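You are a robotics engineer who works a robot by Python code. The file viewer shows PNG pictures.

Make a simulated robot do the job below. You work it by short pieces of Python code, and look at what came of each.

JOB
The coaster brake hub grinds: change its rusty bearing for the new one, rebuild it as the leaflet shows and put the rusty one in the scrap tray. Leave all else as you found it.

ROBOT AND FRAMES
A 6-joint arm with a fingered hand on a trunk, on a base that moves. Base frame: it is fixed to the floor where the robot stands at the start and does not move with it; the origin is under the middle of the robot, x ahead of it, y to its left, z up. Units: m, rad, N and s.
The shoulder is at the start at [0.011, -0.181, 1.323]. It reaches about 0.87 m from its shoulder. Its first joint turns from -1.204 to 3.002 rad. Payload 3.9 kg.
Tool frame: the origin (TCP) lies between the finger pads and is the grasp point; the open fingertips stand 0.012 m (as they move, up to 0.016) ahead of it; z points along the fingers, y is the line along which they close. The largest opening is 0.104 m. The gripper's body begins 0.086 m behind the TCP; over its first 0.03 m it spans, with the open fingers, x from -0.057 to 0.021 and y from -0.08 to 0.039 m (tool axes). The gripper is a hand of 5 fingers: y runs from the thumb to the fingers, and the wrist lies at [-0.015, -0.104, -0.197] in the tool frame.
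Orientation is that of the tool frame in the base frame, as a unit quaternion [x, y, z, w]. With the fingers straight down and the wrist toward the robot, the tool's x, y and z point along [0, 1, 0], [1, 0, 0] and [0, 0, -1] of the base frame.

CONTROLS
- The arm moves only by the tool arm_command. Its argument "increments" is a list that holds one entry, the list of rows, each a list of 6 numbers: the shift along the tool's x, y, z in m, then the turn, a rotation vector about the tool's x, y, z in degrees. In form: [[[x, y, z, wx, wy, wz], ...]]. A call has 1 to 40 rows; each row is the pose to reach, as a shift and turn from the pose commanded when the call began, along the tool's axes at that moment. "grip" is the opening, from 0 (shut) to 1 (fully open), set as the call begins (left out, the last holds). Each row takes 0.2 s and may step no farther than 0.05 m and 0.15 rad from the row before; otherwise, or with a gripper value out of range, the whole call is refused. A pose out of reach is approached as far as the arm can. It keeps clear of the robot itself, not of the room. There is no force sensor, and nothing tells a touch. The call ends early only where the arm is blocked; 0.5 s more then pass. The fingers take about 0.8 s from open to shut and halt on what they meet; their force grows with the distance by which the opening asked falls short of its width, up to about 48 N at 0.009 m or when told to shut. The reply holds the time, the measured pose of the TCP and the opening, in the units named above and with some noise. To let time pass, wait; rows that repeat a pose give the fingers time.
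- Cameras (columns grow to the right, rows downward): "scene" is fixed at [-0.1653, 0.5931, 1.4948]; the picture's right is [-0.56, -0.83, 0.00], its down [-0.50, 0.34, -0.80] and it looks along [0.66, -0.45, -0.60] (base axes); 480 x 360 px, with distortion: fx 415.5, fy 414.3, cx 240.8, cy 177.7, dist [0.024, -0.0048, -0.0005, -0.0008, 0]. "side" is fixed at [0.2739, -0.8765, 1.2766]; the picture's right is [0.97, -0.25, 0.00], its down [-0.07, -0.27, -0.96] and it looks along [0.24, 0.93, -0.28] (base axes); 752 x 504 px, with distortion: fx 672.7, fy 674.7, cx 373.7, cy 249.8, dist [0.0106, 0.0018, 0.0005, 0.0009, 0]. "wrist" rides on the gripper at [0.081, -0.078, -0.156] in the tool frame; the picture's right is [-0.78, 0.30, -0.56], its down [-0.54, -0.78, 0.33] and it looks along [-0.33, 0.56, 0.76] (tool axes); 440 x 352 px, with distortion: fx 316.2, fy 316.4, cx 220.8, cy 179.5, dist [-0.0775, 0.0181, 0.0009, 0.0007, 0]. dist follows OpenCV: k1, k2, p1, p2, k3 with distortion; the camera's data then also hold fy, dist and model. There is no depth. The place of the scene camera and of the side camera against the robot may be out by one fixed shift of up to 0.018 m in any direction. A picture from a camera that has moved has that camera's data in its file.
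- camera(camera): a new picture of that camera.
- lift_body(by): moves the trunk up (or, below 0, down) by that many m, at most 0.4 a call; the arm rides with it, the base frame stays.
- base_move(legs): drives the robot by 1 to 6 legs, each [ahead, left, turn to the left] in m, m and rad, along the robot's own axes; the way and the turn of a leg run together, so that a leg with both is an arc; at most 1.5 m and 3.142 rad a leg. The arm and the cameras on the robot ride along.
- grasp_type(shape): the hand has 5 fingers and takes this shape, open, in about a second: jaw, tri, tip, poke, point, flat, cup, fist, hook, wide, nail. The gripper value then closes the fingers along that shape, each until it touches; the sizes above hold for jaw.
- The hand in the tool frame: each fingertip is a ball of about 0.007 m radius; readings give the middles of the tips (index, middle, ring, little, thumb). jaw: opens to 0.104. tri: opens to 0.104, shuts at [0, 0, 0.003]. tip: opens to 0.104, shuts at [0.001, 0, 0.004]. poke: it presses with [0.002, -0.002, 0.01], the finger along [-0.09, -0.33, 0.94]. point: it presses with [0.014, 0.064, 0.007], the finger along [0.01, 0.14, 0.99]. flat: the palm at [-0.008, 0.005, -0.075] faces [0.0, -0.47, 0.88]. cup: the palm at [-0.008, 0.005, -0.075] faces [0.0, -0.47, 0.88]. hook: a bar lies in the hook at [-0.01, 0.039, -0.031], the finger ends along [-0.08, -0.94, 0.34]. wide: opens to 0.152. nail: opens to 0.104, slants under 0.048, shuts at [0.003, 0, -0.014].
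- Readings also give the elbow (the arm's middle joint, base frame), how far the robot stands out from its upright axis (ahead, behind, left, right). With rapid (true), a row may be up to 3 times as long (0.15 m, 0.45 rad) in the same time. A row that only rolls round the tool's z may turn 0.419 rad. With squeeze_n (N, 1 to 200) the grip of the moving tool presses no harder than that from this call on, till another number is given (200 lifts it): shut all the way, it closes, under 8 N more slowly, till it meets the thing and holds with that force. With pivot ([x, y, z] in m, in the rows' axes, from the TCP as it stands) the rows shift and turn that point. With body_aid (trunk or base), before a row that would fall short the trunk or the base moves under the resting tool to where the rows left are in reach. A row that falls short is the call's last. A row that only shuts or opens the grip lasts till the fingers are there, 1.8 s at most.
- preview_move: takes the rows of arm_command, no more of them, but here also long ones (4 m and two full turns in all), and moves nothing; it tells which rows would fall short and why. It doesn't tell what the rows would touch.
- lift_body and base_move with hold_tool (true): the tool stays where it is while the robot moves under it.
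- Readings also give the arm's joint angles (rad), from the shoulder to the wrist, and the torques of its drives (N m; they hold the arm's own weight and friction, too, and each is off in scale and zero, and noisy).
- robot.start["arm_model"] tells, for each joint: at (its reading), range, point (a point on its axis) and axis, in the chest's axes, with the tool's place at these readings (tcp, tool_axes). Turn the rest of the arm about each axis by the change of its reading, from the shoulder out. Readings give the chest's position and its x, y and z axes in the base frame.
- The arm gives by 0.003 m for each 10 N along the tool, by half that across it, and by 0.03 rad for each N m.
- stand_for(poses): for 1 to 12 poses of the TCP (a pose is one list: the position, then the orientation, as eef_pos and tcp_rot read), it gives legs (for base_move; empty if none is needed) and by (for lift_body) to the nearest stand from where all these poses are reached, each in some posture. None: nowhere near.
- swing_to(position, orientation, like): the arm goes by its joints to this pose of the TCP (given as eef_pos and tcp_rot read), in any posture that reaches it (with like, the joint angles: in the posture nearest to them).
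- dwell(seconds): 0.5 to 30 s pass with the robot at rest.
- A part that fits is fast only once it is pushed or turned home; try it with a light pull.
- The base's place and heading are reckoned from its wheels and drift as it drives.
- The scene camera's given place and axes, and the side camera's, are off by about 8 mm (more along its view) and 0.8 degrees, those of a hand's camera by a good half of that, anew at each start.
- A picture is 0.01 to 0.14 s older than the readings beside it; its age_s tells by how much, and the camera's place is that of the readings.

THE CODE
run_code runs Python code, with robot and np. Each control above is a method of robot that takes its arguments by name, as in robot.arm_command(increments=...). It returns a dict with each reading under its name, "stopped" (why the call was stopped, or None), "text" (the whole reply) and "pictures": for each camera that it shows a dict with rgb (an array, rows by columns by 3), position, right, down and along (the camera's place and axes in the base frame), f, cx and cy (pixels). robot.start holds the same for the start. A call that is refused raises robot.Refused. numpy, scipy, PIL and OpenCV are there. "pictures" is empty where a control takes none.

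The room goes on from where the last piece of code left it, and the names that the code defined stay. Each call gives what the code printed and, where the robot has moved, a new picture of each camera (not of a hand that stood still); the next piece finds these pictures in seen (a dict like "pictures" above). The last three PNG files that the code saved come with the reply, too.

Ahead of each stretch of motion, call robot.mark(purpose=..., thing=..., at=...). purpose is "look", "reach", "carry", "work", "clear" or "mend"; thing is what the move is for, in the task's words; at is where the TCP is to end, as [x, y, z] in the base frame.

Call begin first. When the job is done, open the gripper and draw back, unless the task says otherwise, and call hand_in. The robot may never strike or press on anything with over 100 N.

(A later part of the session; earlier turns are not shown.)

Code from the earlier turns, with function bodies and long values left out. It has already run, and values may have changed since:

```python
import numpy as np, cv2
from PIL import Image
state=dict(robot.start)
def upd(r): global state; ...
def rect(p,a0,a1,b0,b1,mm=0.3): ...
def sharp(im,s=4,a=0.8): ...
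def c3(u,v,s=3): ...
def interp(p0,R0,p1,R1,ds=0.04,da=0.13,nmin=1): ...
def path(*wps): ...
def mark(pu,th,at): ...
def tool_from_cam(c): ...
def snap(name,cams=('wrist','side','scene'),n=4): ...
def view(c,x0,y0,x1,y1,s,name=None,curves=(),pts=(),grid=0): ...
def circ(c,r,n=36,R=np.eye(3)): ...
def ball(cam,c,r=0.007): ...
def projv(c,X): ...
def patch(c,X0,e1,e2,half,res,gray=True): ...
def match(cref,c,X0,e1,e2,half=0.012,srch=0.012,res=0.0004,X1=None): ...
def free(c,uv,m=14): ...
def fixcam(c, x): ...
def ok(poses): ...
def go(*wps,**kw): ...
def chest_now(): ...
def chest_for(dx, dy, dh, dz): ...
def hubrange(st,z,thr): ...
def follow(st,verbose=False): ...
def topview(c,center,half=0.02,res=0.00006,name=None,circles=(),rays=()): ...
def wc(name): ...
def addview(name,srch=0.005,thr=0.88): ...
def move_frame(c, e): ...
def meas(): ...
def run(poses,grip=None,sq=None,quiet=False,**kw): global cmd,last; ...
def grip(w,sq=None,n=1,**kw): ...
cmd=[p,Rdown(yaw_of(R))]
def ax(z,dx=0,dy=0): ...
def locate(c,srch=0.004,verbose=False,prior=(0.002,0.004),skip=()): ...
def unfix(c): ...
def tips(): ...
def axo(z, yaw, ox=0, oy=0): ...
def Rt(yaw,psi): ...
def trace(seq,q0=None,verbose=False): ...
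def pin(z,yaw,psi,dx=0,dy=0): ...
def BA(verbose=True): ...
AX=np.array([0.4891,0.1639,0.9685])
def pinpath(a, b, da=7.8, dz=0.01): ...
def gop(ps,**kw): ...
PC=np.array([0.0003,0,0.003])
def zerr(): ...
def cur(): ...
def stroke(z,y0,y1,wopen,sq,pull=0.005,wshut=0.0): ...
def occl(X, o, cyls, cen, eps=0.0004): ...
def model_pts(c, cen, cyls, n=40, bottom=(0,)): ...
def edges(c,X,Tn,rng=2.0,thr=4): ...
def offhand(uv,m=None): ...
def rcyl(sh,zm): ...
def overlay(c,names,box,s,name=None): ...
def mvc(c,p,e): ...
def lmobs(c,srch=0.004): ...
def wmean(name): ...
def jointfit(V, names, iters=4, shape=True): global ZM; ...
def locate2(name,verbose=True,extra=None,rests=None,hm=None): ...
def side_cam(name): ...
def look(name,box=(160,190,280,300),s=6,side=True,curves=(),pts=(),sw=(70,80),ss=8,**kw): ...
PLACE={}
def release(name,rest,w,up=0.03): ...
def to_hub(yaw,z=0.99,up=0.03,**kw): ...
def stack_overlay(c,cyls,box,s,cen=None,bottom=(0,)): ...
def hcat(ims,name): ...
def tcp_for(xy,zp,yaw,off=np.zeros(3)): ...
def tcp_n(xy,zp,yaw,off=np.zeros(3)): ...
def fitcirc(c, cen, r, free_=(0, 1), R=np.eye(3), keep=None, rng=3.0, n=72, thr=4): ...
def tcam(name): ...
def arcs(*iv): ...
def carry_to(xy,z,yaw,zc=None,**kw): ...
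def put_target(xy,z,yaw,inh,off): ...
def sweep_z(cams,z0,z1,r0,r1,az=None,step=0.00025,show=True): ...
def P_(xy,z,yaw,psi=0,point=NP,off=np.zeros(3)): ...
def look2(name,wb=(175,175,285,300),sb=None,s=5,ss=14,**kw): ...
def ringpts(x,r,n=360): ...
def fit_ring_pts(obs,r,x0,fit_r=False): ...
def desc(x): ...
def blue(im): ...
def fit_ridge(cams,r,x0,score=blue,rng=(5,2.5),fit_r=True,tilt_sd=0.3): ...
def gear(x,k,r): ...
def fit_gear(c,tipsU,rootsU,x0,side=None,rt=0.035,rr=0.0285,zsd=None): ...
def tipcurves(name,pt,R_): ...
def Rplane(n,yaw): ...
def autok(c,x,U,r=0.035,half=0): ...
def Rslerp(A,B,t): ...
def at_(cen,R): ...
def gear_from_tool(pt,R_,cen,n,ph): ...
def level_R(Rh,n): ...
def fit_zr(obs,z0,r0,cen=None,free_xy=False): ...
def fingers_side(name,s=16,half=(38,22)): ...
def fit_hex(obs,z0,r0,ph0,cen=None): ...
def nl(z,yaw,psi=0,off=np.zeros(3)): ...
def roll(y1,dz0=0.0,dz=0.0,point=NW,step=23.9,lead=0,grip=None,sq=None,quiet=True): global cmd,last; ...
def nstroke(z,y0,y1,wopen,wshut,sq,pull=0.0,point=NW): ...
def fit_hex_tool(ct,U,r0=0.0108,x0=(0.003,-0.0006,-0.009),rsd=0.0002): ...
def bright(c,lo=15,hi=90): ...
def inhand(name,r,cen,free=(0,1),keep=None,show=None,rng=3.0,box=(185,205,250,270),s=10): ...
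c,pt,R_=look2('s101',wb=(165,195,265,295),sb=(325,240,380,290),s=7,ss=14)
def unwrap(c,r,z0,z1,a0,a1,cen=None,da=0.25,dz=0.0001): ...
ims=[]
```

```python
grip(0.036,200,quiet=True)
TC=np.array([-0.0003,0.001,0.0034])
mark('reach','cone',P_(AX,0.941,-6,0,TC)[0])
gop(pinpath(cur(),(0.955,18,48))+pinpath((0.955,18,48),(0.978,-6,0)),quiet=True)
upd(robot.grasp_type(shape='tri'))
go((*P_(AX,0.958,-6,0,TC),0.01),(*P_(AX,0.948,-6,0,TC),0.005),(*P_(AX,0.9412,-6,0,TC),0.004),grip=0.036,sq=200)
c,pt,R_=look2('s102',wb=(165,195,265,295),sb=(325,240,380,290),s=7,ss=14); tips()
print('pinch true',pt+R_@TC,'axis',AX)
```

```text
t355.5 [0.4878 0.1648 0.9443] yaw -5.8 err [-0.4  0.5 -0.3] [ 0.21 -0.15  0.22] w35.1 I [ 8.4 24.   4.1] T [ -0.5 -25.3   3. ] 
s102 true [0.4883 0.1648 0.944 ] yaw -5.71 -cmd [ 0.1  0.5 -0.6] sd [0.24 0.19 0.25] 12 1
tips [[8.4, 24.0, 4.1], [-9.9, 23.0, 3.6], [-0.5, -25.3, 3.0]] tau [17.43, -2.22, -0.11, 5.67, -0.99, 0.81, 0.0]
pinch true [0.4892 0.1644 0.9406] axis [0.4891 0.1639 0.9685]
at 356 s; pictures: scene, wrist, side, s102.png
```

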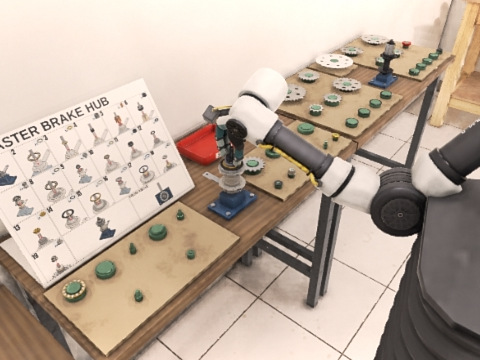

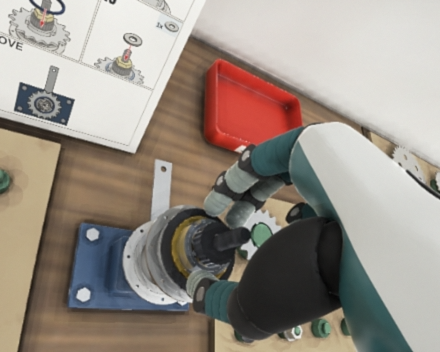

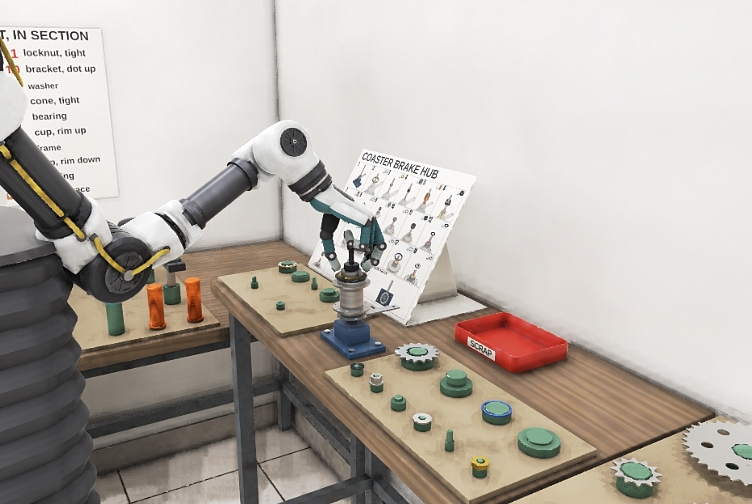

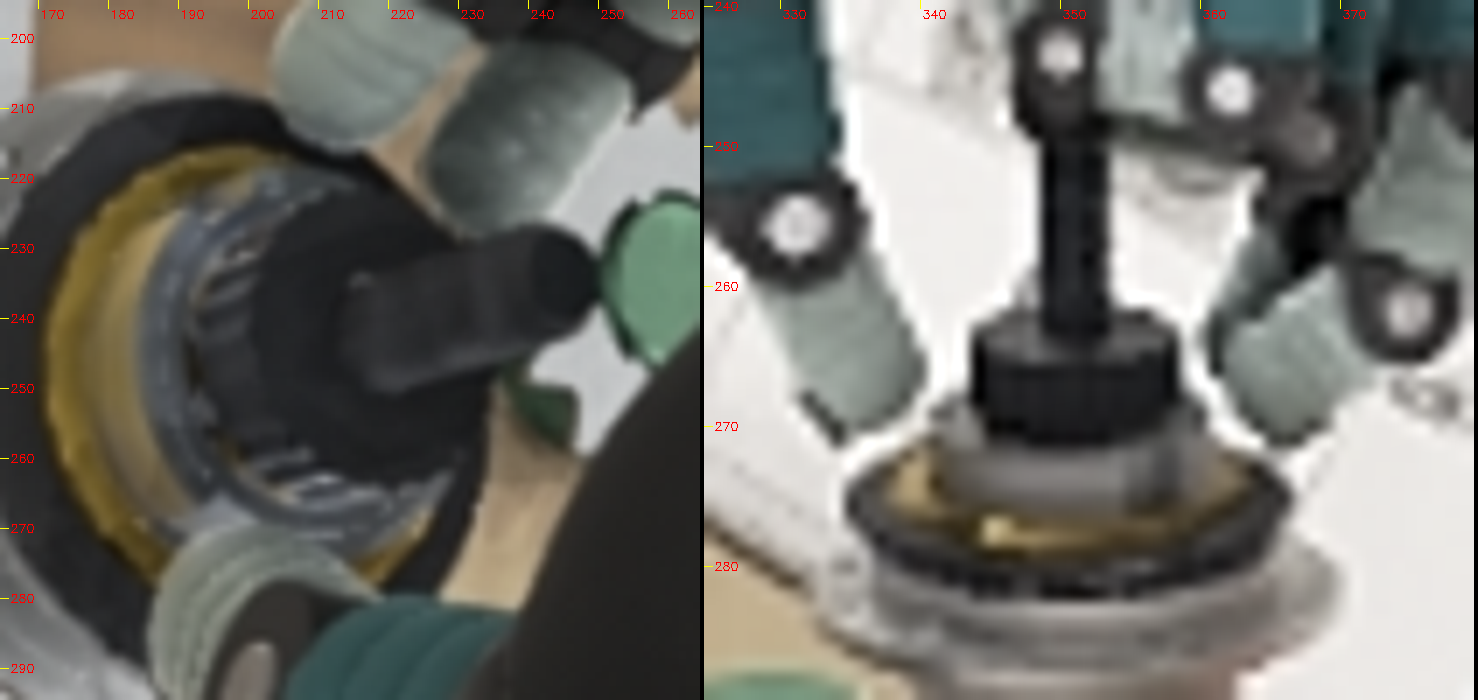

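```python
mark('work','cone',P_(AX,0.945,119,0,TC)[0])
grip(0.016,12,quiet=True); roll(119,point=TC,step=21,quiet=False); turned=35+125
for i in range(1,5):
    nstroke(0.9412+i*0.00035,-6,119,0.034,0.016,12,point=TC); turned+=125
c,pt,R_=look2('s103',wb=(165,195,265,295),sb=(325,240,380,290),s=7,ss=14); tips()
hcat([view(side_cam(k),338,245,364,278,24,grid=5) for k in ('s102','s103')],'f2.png')
```

```text
t358.9 z 0.9412 yaw 119.2 err [-5.5 -0.5 -0.3] zerr -1.1 w19.4 I [ 8.  12.8  3.1] T [  8.2 -13.1   2.6] tau1 24.62 
t364.6 z 0.9415 yaw 119.4 err [-3.6 -2.6  0.1] zerr -0.3 w20.1 I [ 7.7 14.3  2.6] T [  6.3 -13.6   2.1] tau1 26.01 
t370.2 z 0.9419 yaw 119.4 err [-4.9 -3.  -0.7] zerr -0.4 w18.7 I [ 9.2 13.   3.1] T [  4.7 -12.4   1.8] tau1 25.99 
t375.7 z 0.9423 yaw 119.1 err [-4.7 -1.9 -0.5] zerr -1.1 w20.0 I [ 9.  14.1  4.2] T [  6.4 -13.5   2.1] tau1 25.44 
t381.6 z 0.9426 yaw 119.4 err [-5.4  0.6 -0.4] zerr -0.6 w18.6 I [ 8.5 10.9  2.5] T [ 10.5 -10.4  -0.5] tau1 25.24 
s103 true [0.4846 0.1627 0.9453] yaw 119.47 -cmd [-4.7 -0.2 -0.7] sd [0.23 0.26 0.38] 2 3
tips [[8.5, 10.9, 2.5], [-8.7, 14.6, 2.6], [10.5, -10.4, -0.5]] tau [25.24, 4.17, -0.07, 6.3, -0.9, 2.63, -0.33]
at 382 s; pictures: scene, wrist, side, s103.png, f2.png
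```

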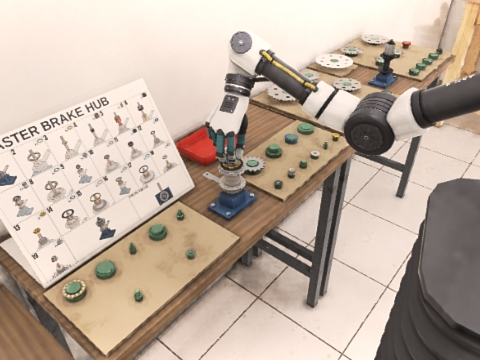

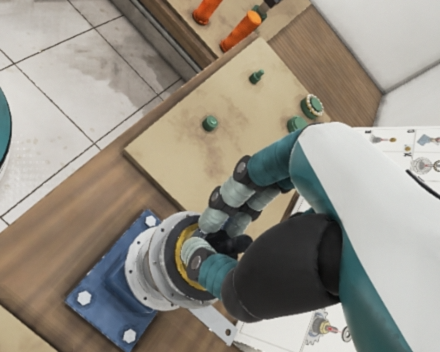

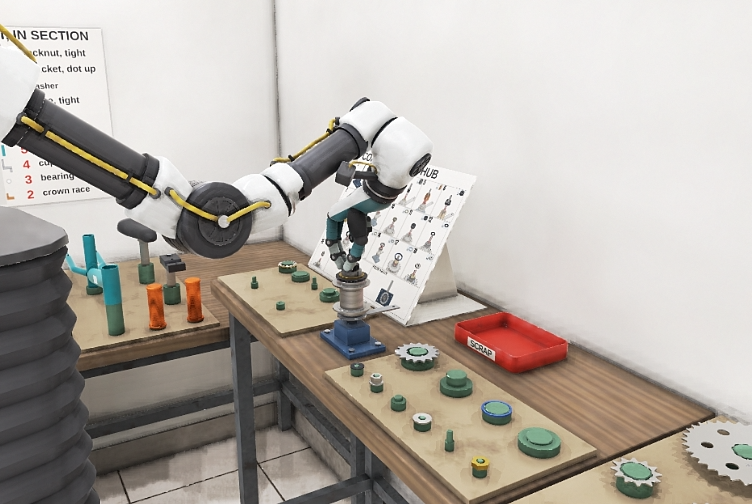

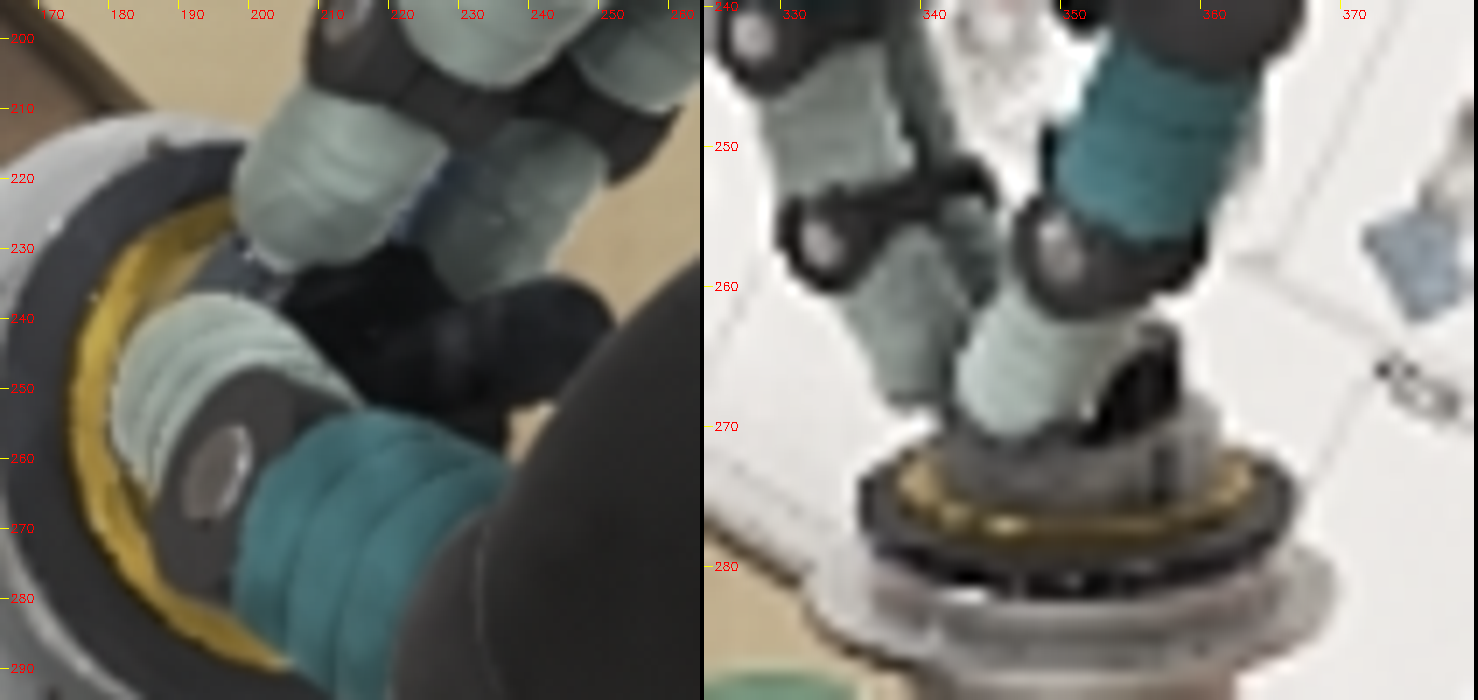

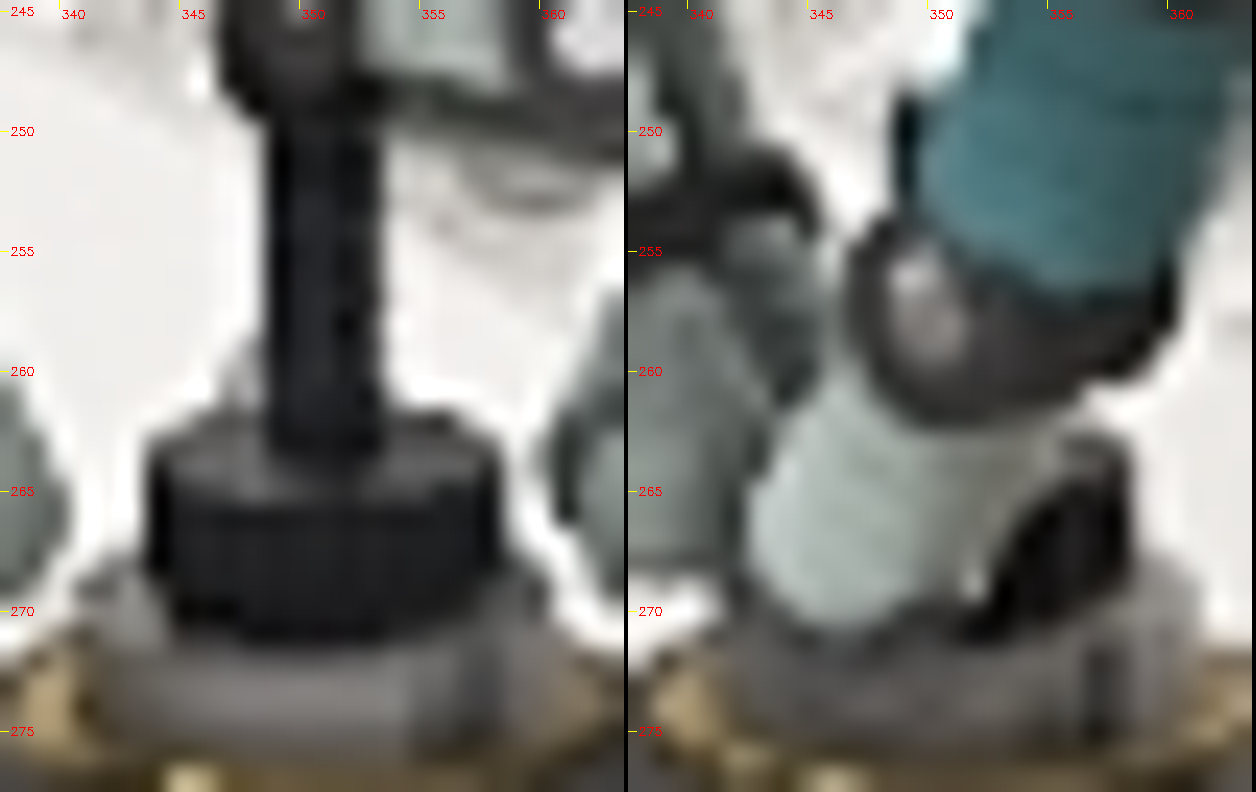

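```python
mark('mend','cone',cmd[0])
grip(0.038,200)
c,pt,R_=look2('s104',wb=(165,195,265,295),sb=(325,240,380,290),s=7,ss=14); tips()
hcat([view(side_cam(k),338,245,364,278,24,grid=5) for k in ('s102','s104')],'f2.png')
ims=[]
for k,a0 in (('s102',60),('s104',180)):
    c_,_,_=locate2(k,verbose=False); ims.append(unwrap(bright(c_,15,130),0.0124,0.933,0.948,60,400))
Image.fromarray(np.concatenate(ims,0)).save('f1.png')
```

```text
t382.8 [0.4875 0.1625 0.9454] yaw 119.1 err [-1.8 -0.3 -0.6] [0.21 0.45 0.14] w38.9 I [ 9.2 26.2  4.4] T [  0.4 -27.2   3. ] 
s104 true [0.4891 0.1633 0.9456] yaw 119.17 -cmd [-0.3  0.4 -0.4] sd [0.33 0.23 0.56] 1 3
tips [[9.2, 26.2, 4.4], [-8.4, 25.6, 4.1], [0.4, -27.2, 3.0]] tau [22.87, 2.32, -0.12, 5.27, -0.07, 0.32, -0.01]
at 383 s; pictures: scene, wrist, side, s104.png, f2.png, f1.png
```

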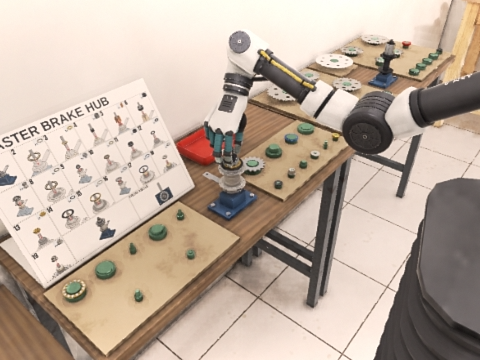

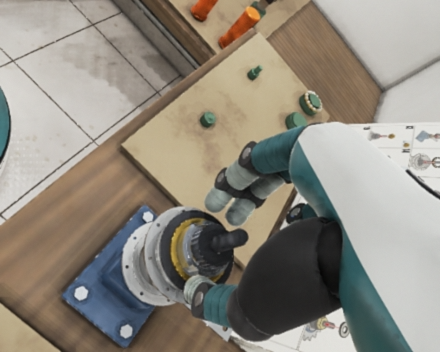

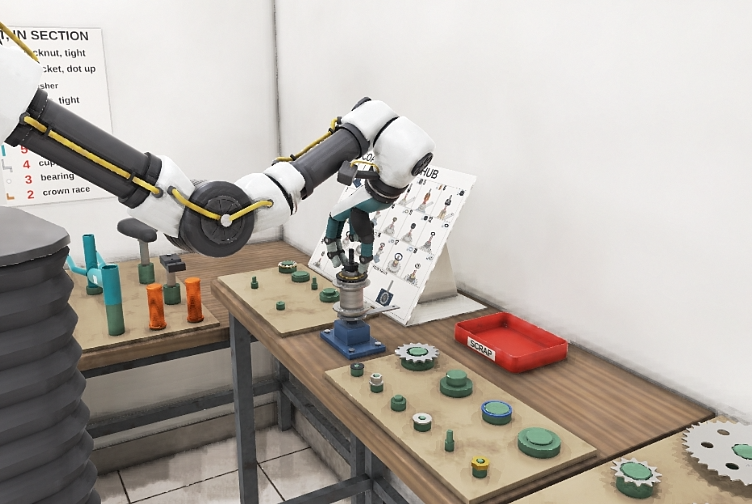

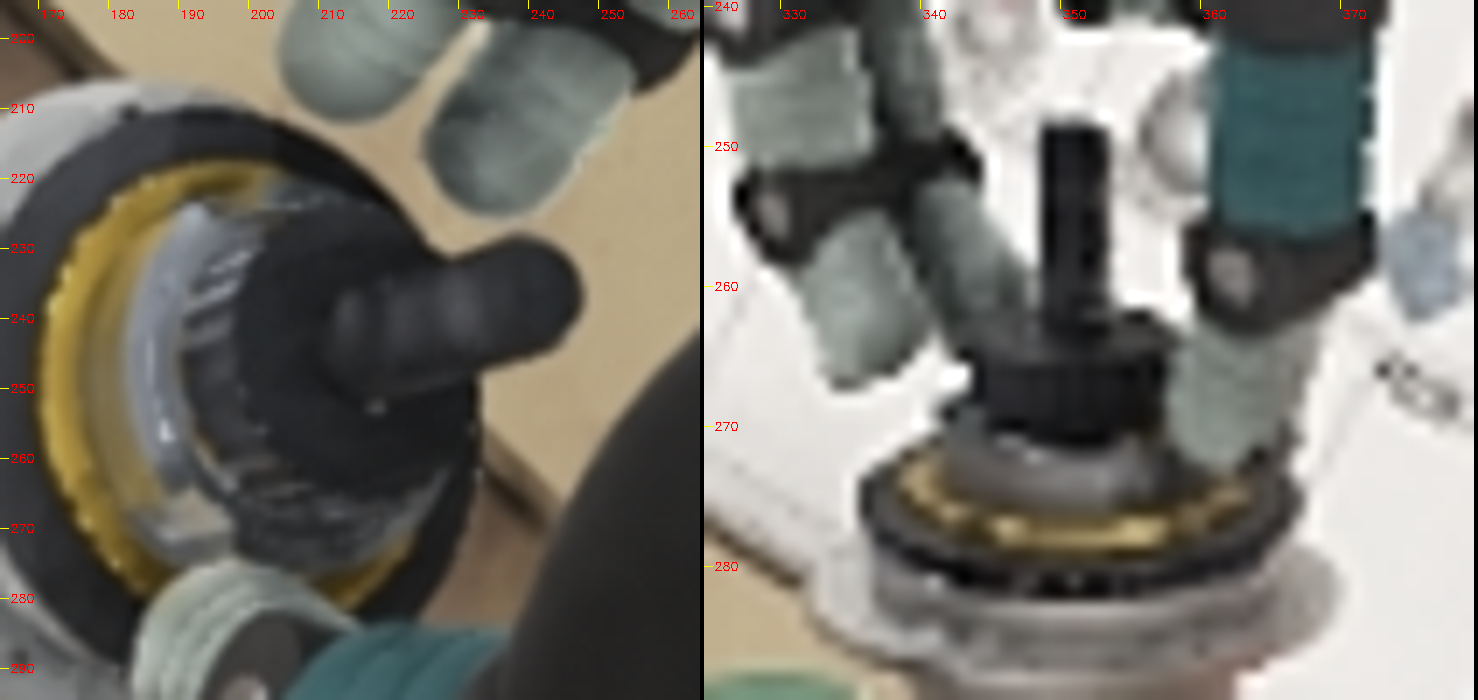

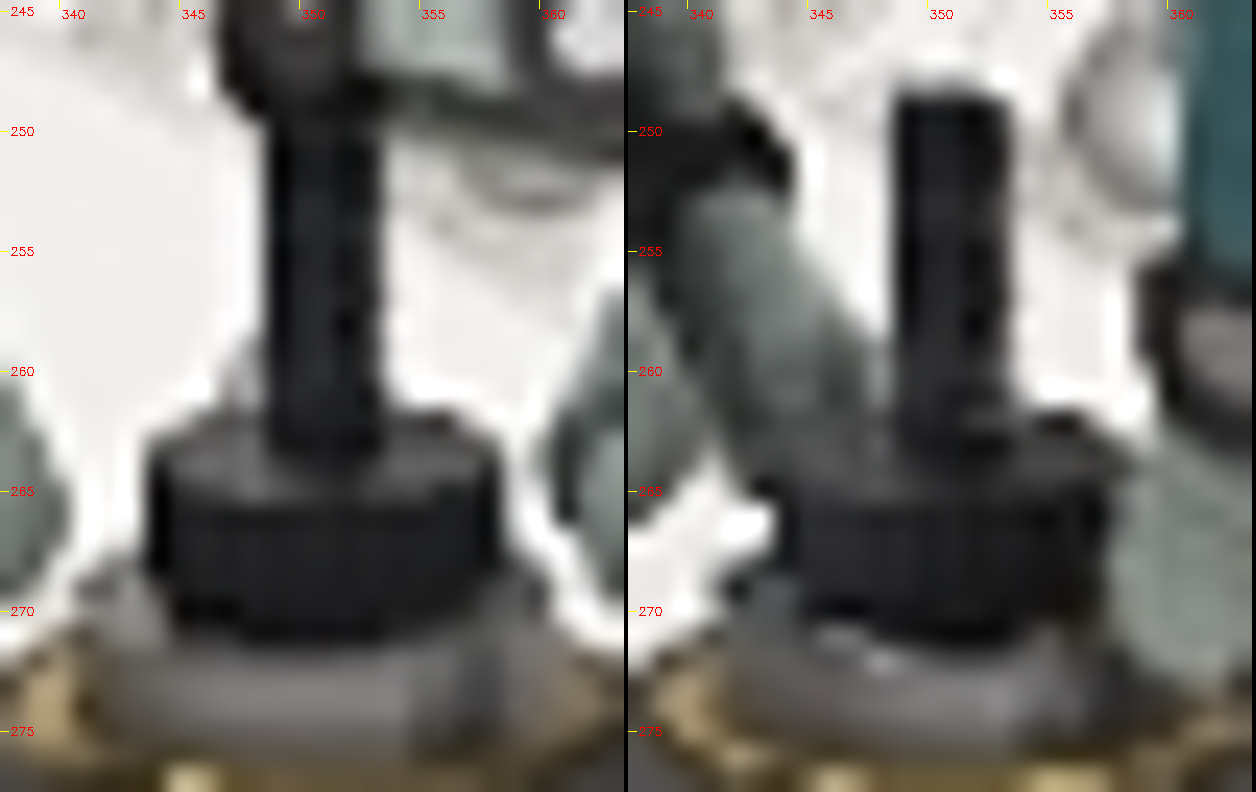

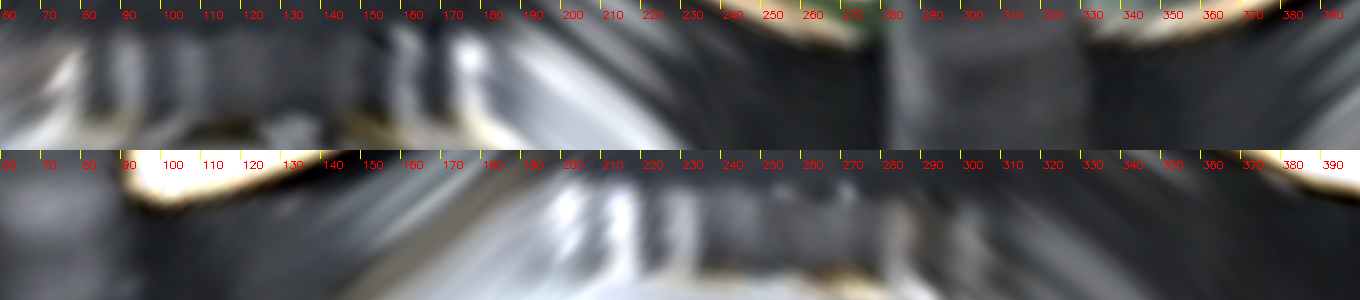

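```python
ims=[view(tcam('s84'),130,20,300,175,5),view(tcam('s99'),0,40,170,195,5)]
hcat(ims,'f1.png')
ims=[view(tcam('s76'),220,0,400,150,5),view(tcam('s72'),290,0,440,150,5)]
hcat(ims,'f2.png')
```

```text
at 383 s; pictures: f1.png, f2.png
```

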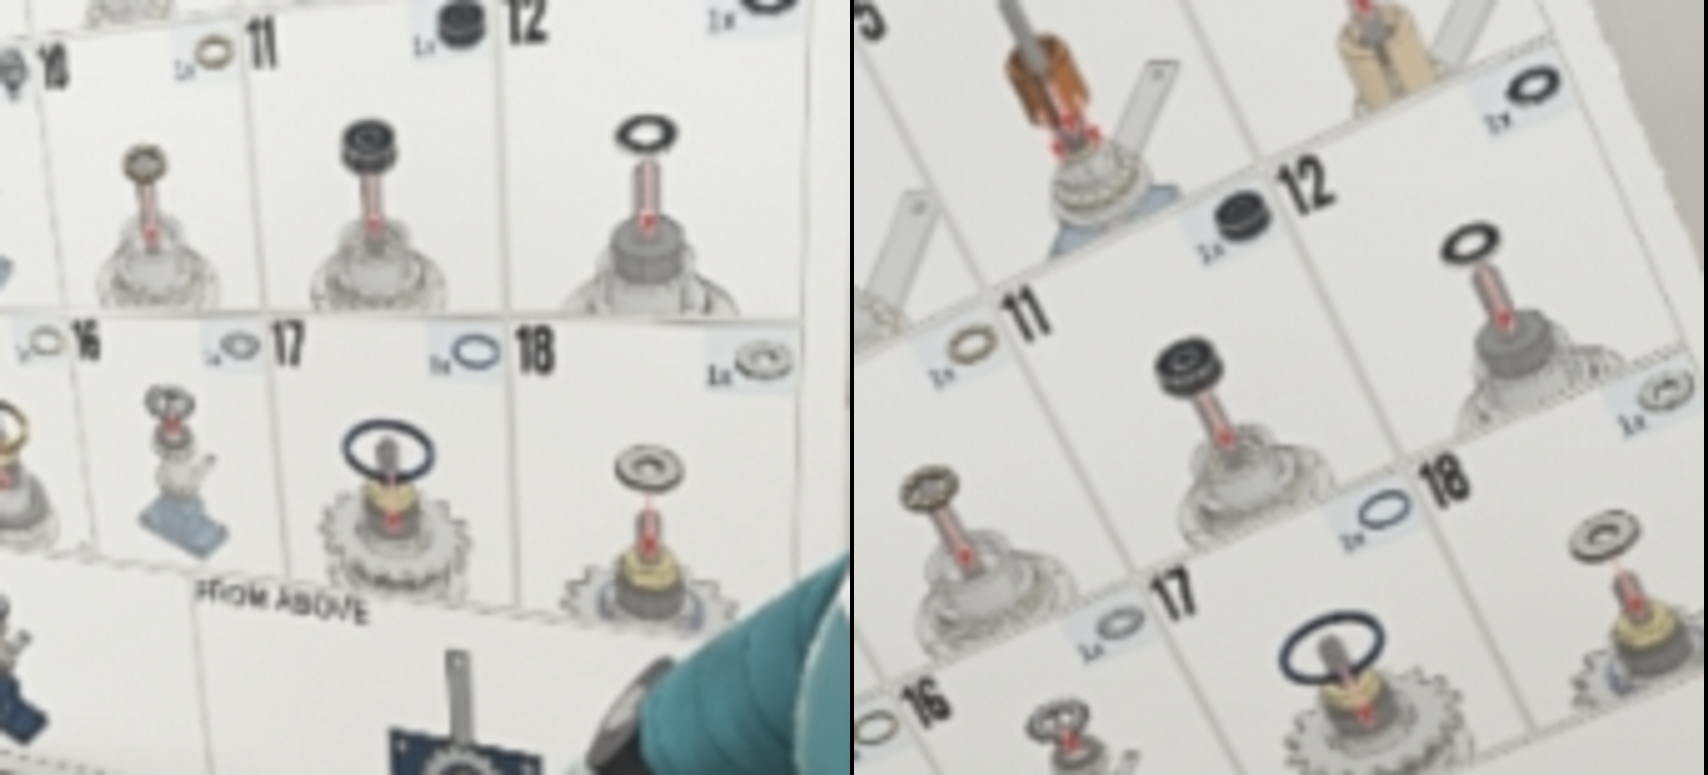

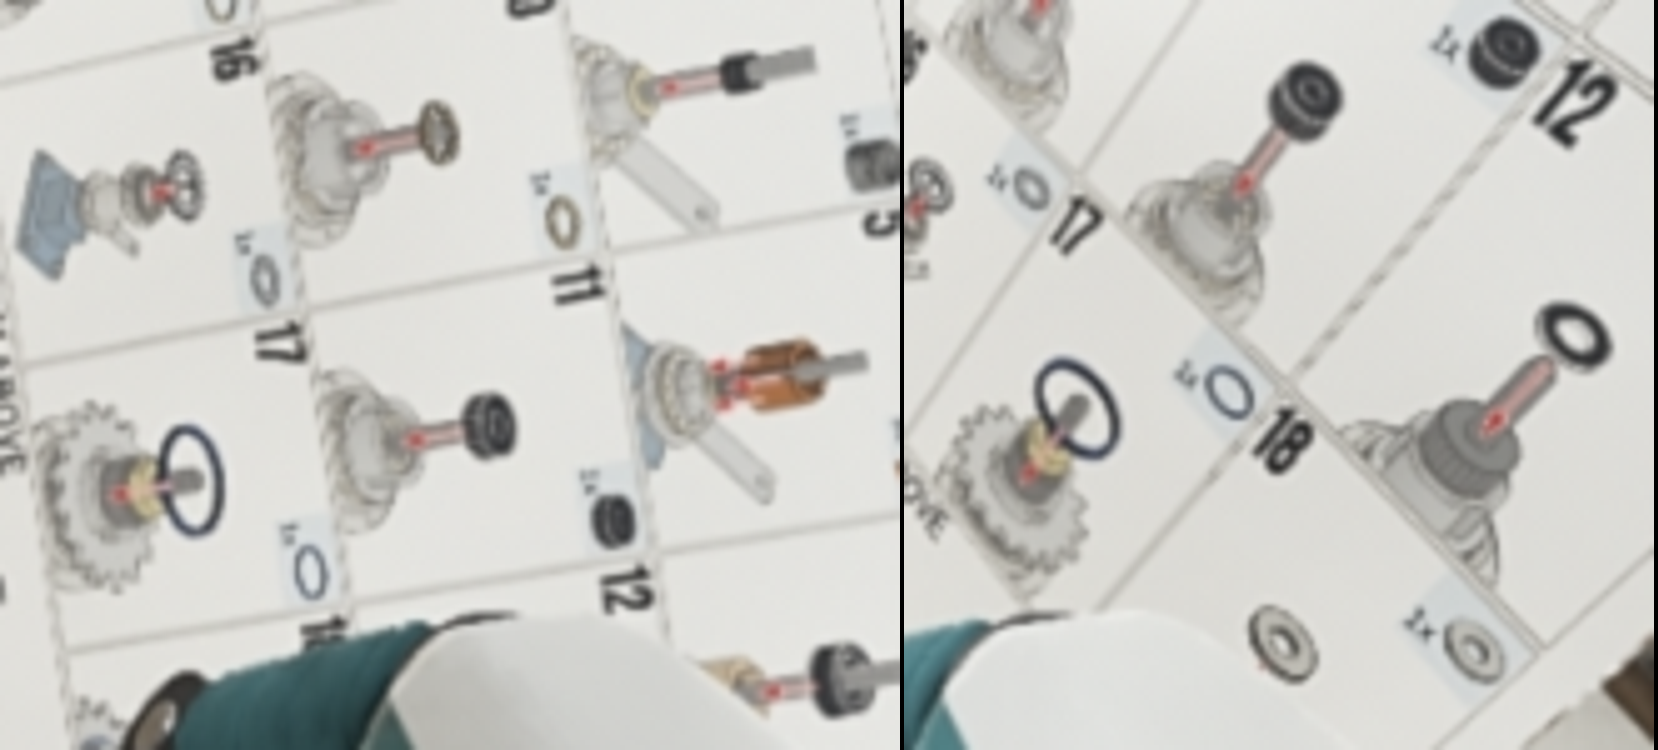

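```python
mark('work','cone',cmd[0])
roll(105,dz0=-0.0012,point=TC)
grip(0.0195,200); tips()
c1,p1,R1_=look2('s105',wb=(165,195,265,295),sb=(325,240,380,290),s=7,ss=14)
roll(112.5,point=TC,quiet=False)
c2,p2,R2_=look2('s106',wb=(165,195,265,295),sb=(325,240,380,290),s=7,ss=14)
Image.fromarray(np.concatenate([unwrap(bright(c_,15,130),0.0124,0.933,0.948,160,320,da=0.15) for c_ in (c1,c2)],0)).save('f1.png')
```

```text
t384.8 [0.4878 0.1641 0.9439] yaw 105.3 err [-1.3  1.2 -0.9] [0.42 0.53 0.32] w21.5 I [ 8.3 16.   2.1] T [ -0.1 -16.9   3.2] 
tips [[8.3, 16.0, 2.1], [-10.6, 18.6, 3.8], [-0.1, -16.9, 3.2]] tau [21.65, 2.06, -0.08, 5.37, -0.03, 0.67, 0.03]
s105 true [0.4885 0.1629 0.9437] yaw 105.35 -cmd [-0.5 -0.  -1.1] sd [0.24 0.26 0.4 ] 2 5
t385.5 z 0.9414 yaw 112.8 err [-1.7 -0.  -1. ] zerr -1.2 w21.8 I [ 8.3 16.   2.1] T [  1.2 -17.7   3.6] tau1 21.25 
s106 true [0.4887 0.1633 0.945 ] yaw 112.75 -cmd [-0.5  0.4  0.2] sd [0.26 0.25 0.69] 2 4
at 386 s; pictures: scene, wrist, side, s105.png, s106.png, f1.png
```

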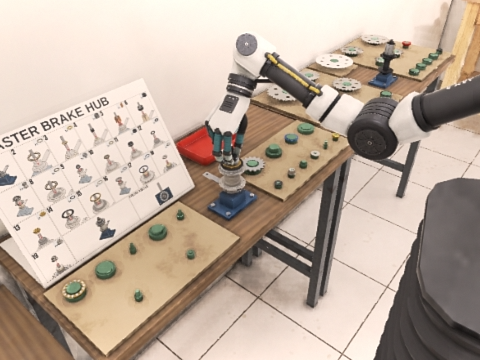

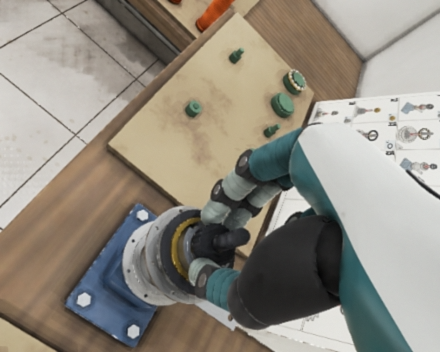

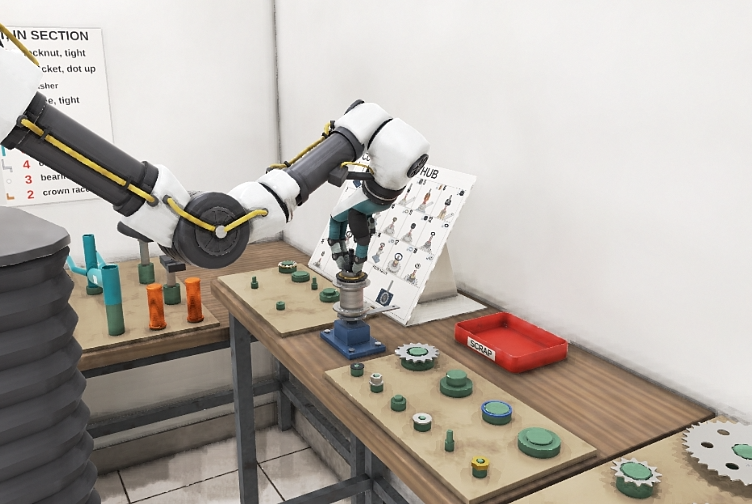

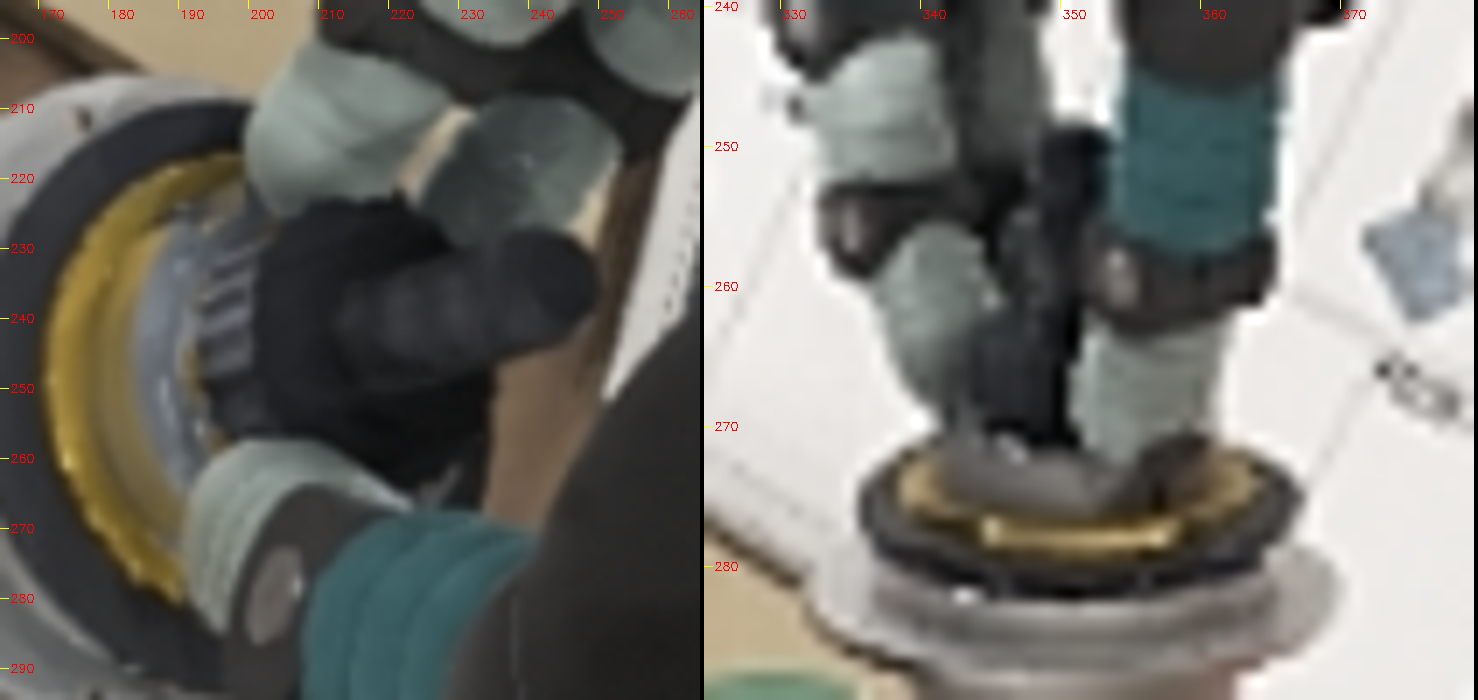

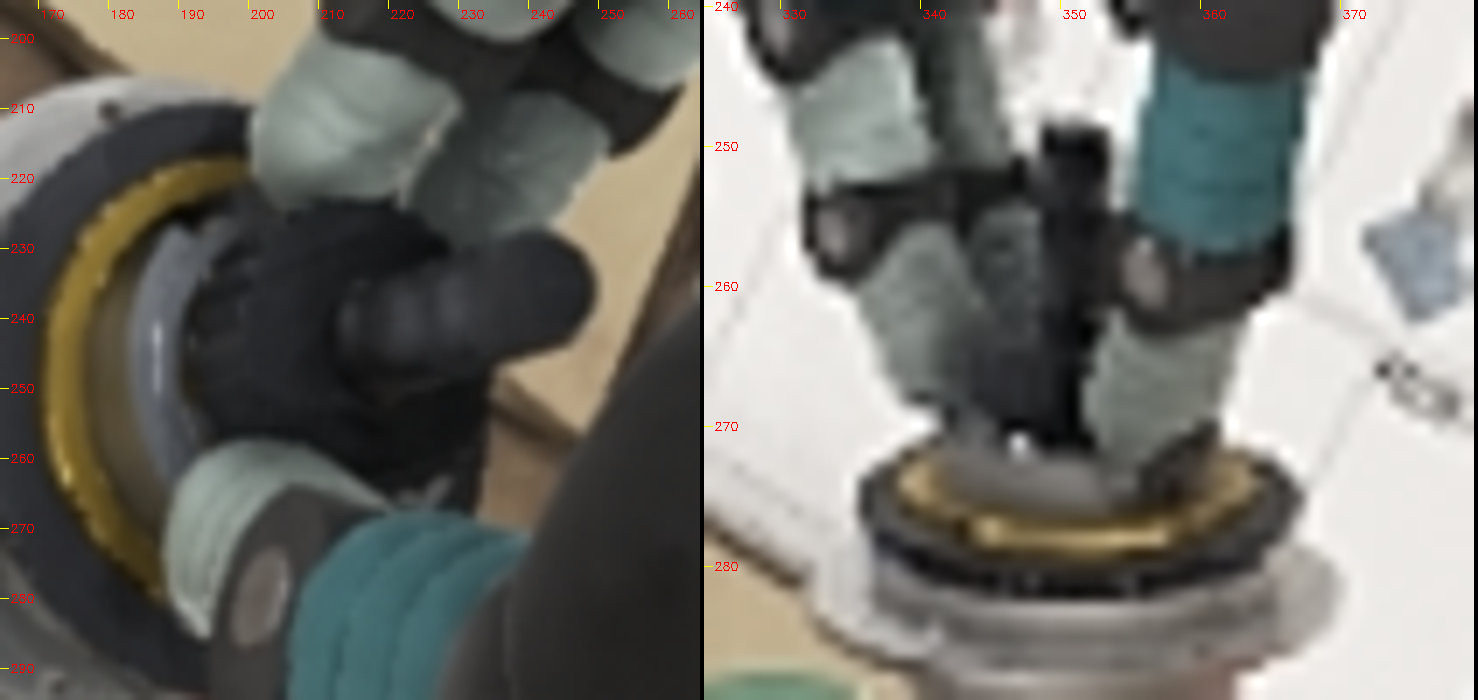

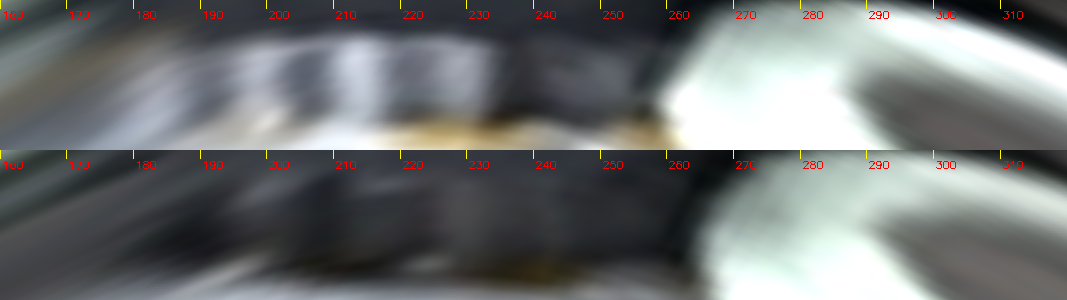

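```python
qnow=np.array(state['joint angles']); print(qnow, state.get('chest',None) if 'chest' in state else [k for k in state if 'chest' in k])
for psi in (45,55,62,68,-30,-45,-60,-75):
    res={}
    y0=30 if psi>0 else 90
    seq=pinpath(cur(),(0.97,y0,0),da=10)+pinpath((0.97,y0,0),(0.941,y0,psi),da=8)
    o=trace(seq,qnow)
    if not all(v[0] for v in o): print(psi,'start fails'); continue
    lim=[]
    for sgn in (-1,1):
        ys=y0+sgn*np.arange(5,130,5); oo=trace([pin(0.941,y,psi) for y in ys],o[-1][1]); good=[v[0] for v in oo]+[False]; k=good.index(False); lim.append(ys[k-1] if k else y0)
    print(psi,lim)
```

```text
[ 0.78   0.187  0.     1.271  0.838 -1.89  -1.215] ['chest position', 'chest axes']
45 [np.int64(-20), np.int64(70)]
55 [np.int64(-25), np.int64(60)]
62 [np.int64(-30), np.int64(55)]
68 [np.int64(-30), np.int64(50)]
-30 [np.int64(70), np.int64(160)]
-45 [np.int64(85), np.int64(170)]
-60 [90, np.int64(180)]
-75 start fails
at 386 s; pictures: none, as the robot has not moved
```

```python
grip(0.036,200,quiet=True)
mark('mend','cone',pin(0.941,-22,62)[0])
go((*P_(AX,0.976,100,0,TC),0.012),quiet=True)
upd(robot.grasp_type(shape='tip'))
gop(pinpath(cur(),(0.972,20,25),da=8.3)+pinpath((0.972,20,25),(0.955,-22,62),da=8.3)+pinpath((0.955,-22,62),(0.9412,-22,62),dz=0.006),grip=0.034,sq=200)
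c,pt,R_=look2('s107',wb=(165,195,265,295),sb=(325,240,380,290),s=7,ss=14); tips()
print('pinch true',pt+R_@PC,'axis',AX)
```

```text
t393.5 [0.4879 0.1596 0.9413] yaw -21.7 err [-0.2 -1.7 -1. ] [0.15 0.3  0.33] w33.1 I [-0.3 23.5  4.4] T [  0.4 -25.2   3.5] 
s107 true [0.4874 0.1608 0.9418] yaw -21.50 -cmd [-0.7 -0.5 -0.5] sd [0.29 0.18 0.31] 30 2
tips [[-0.3, 23.5, 4.4], [-8.8, -3.9, -48.0], [0.4, -25.2, 3.5]] tau [10.8, 1.04, -0.19, 6.09, -0.76, 1.41, 0.01]
pinch true [0.4884 0.1634 0.9407] axis [0.4891 0.1639 0.9685]
at 393 s; pictures: scene, wrist, side, s107.png
```

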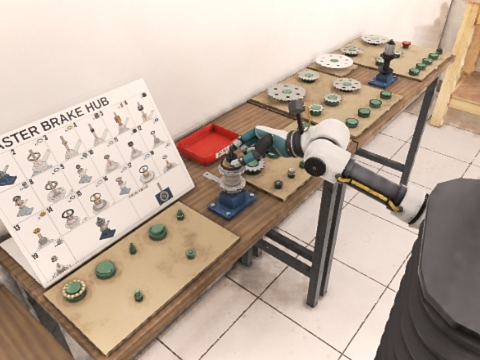

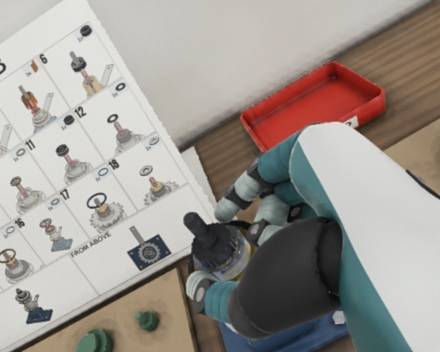

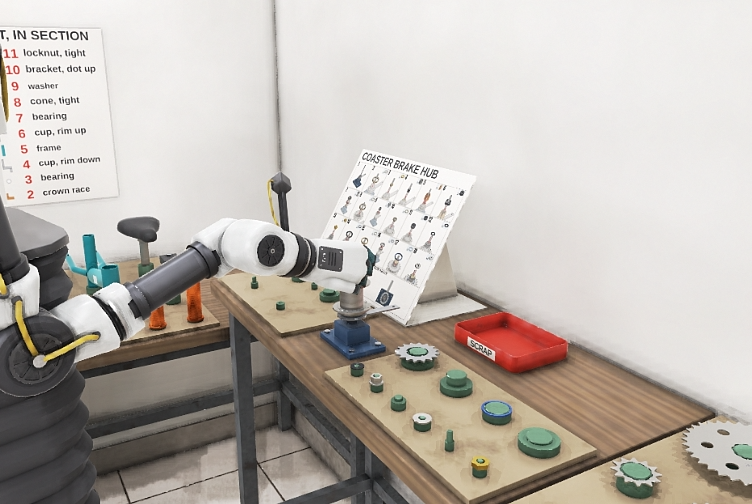

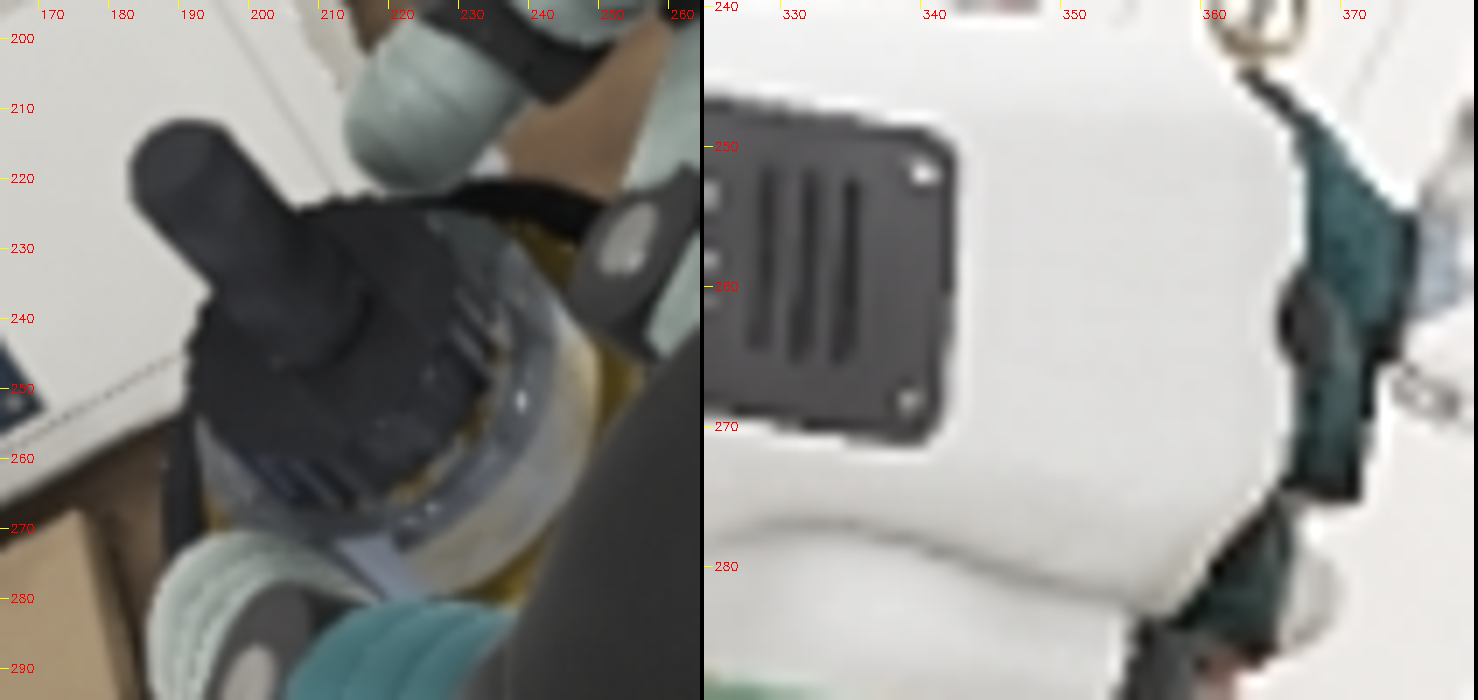

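```python
mark('work','cone',pin(0.9412,50,62)[0])
ps=[pin(0.9412,-22,62)]*2+[pin(0.9412,y,62) for y in (-10,2,14,26,38,38)]
run(ps,grip=0.015,sq=200,rapid=True); tips()
c1,p1,R1_=look2('s108',wb=(165,195,265,295),sb=(325,240,380,290),s=7,ss=14)
print('pinch true',p1+R1_@PC)
```

```text
t396.2 [0.4856 0.1689 0.9427] yaw 38.6 err [-5.2  7.2  0.4] [0.56 0.2  0.61] w16.9 I [ 1.8 12.4  2.6] T [  3.1 -14.7   2.4] 
tips [[1.8, 12.4, 2.6], [-7.9, -0.9, -59.6], [3.1, -14.7, 2.4]] tau [20.4, 14.11, -0.2, 4.42, -1.18, 2.12, 0.0]
s108 true [0.4857 0.1689 0.9413] yaw 38.75 -cmd [-5.1  7.2 -1. ] sd [0.27 0.18 0.22] 29 5
pinch true [0.484  0.1711 0.9402]
at 396 s; pictures: scene, wrist, side, s108.png
```

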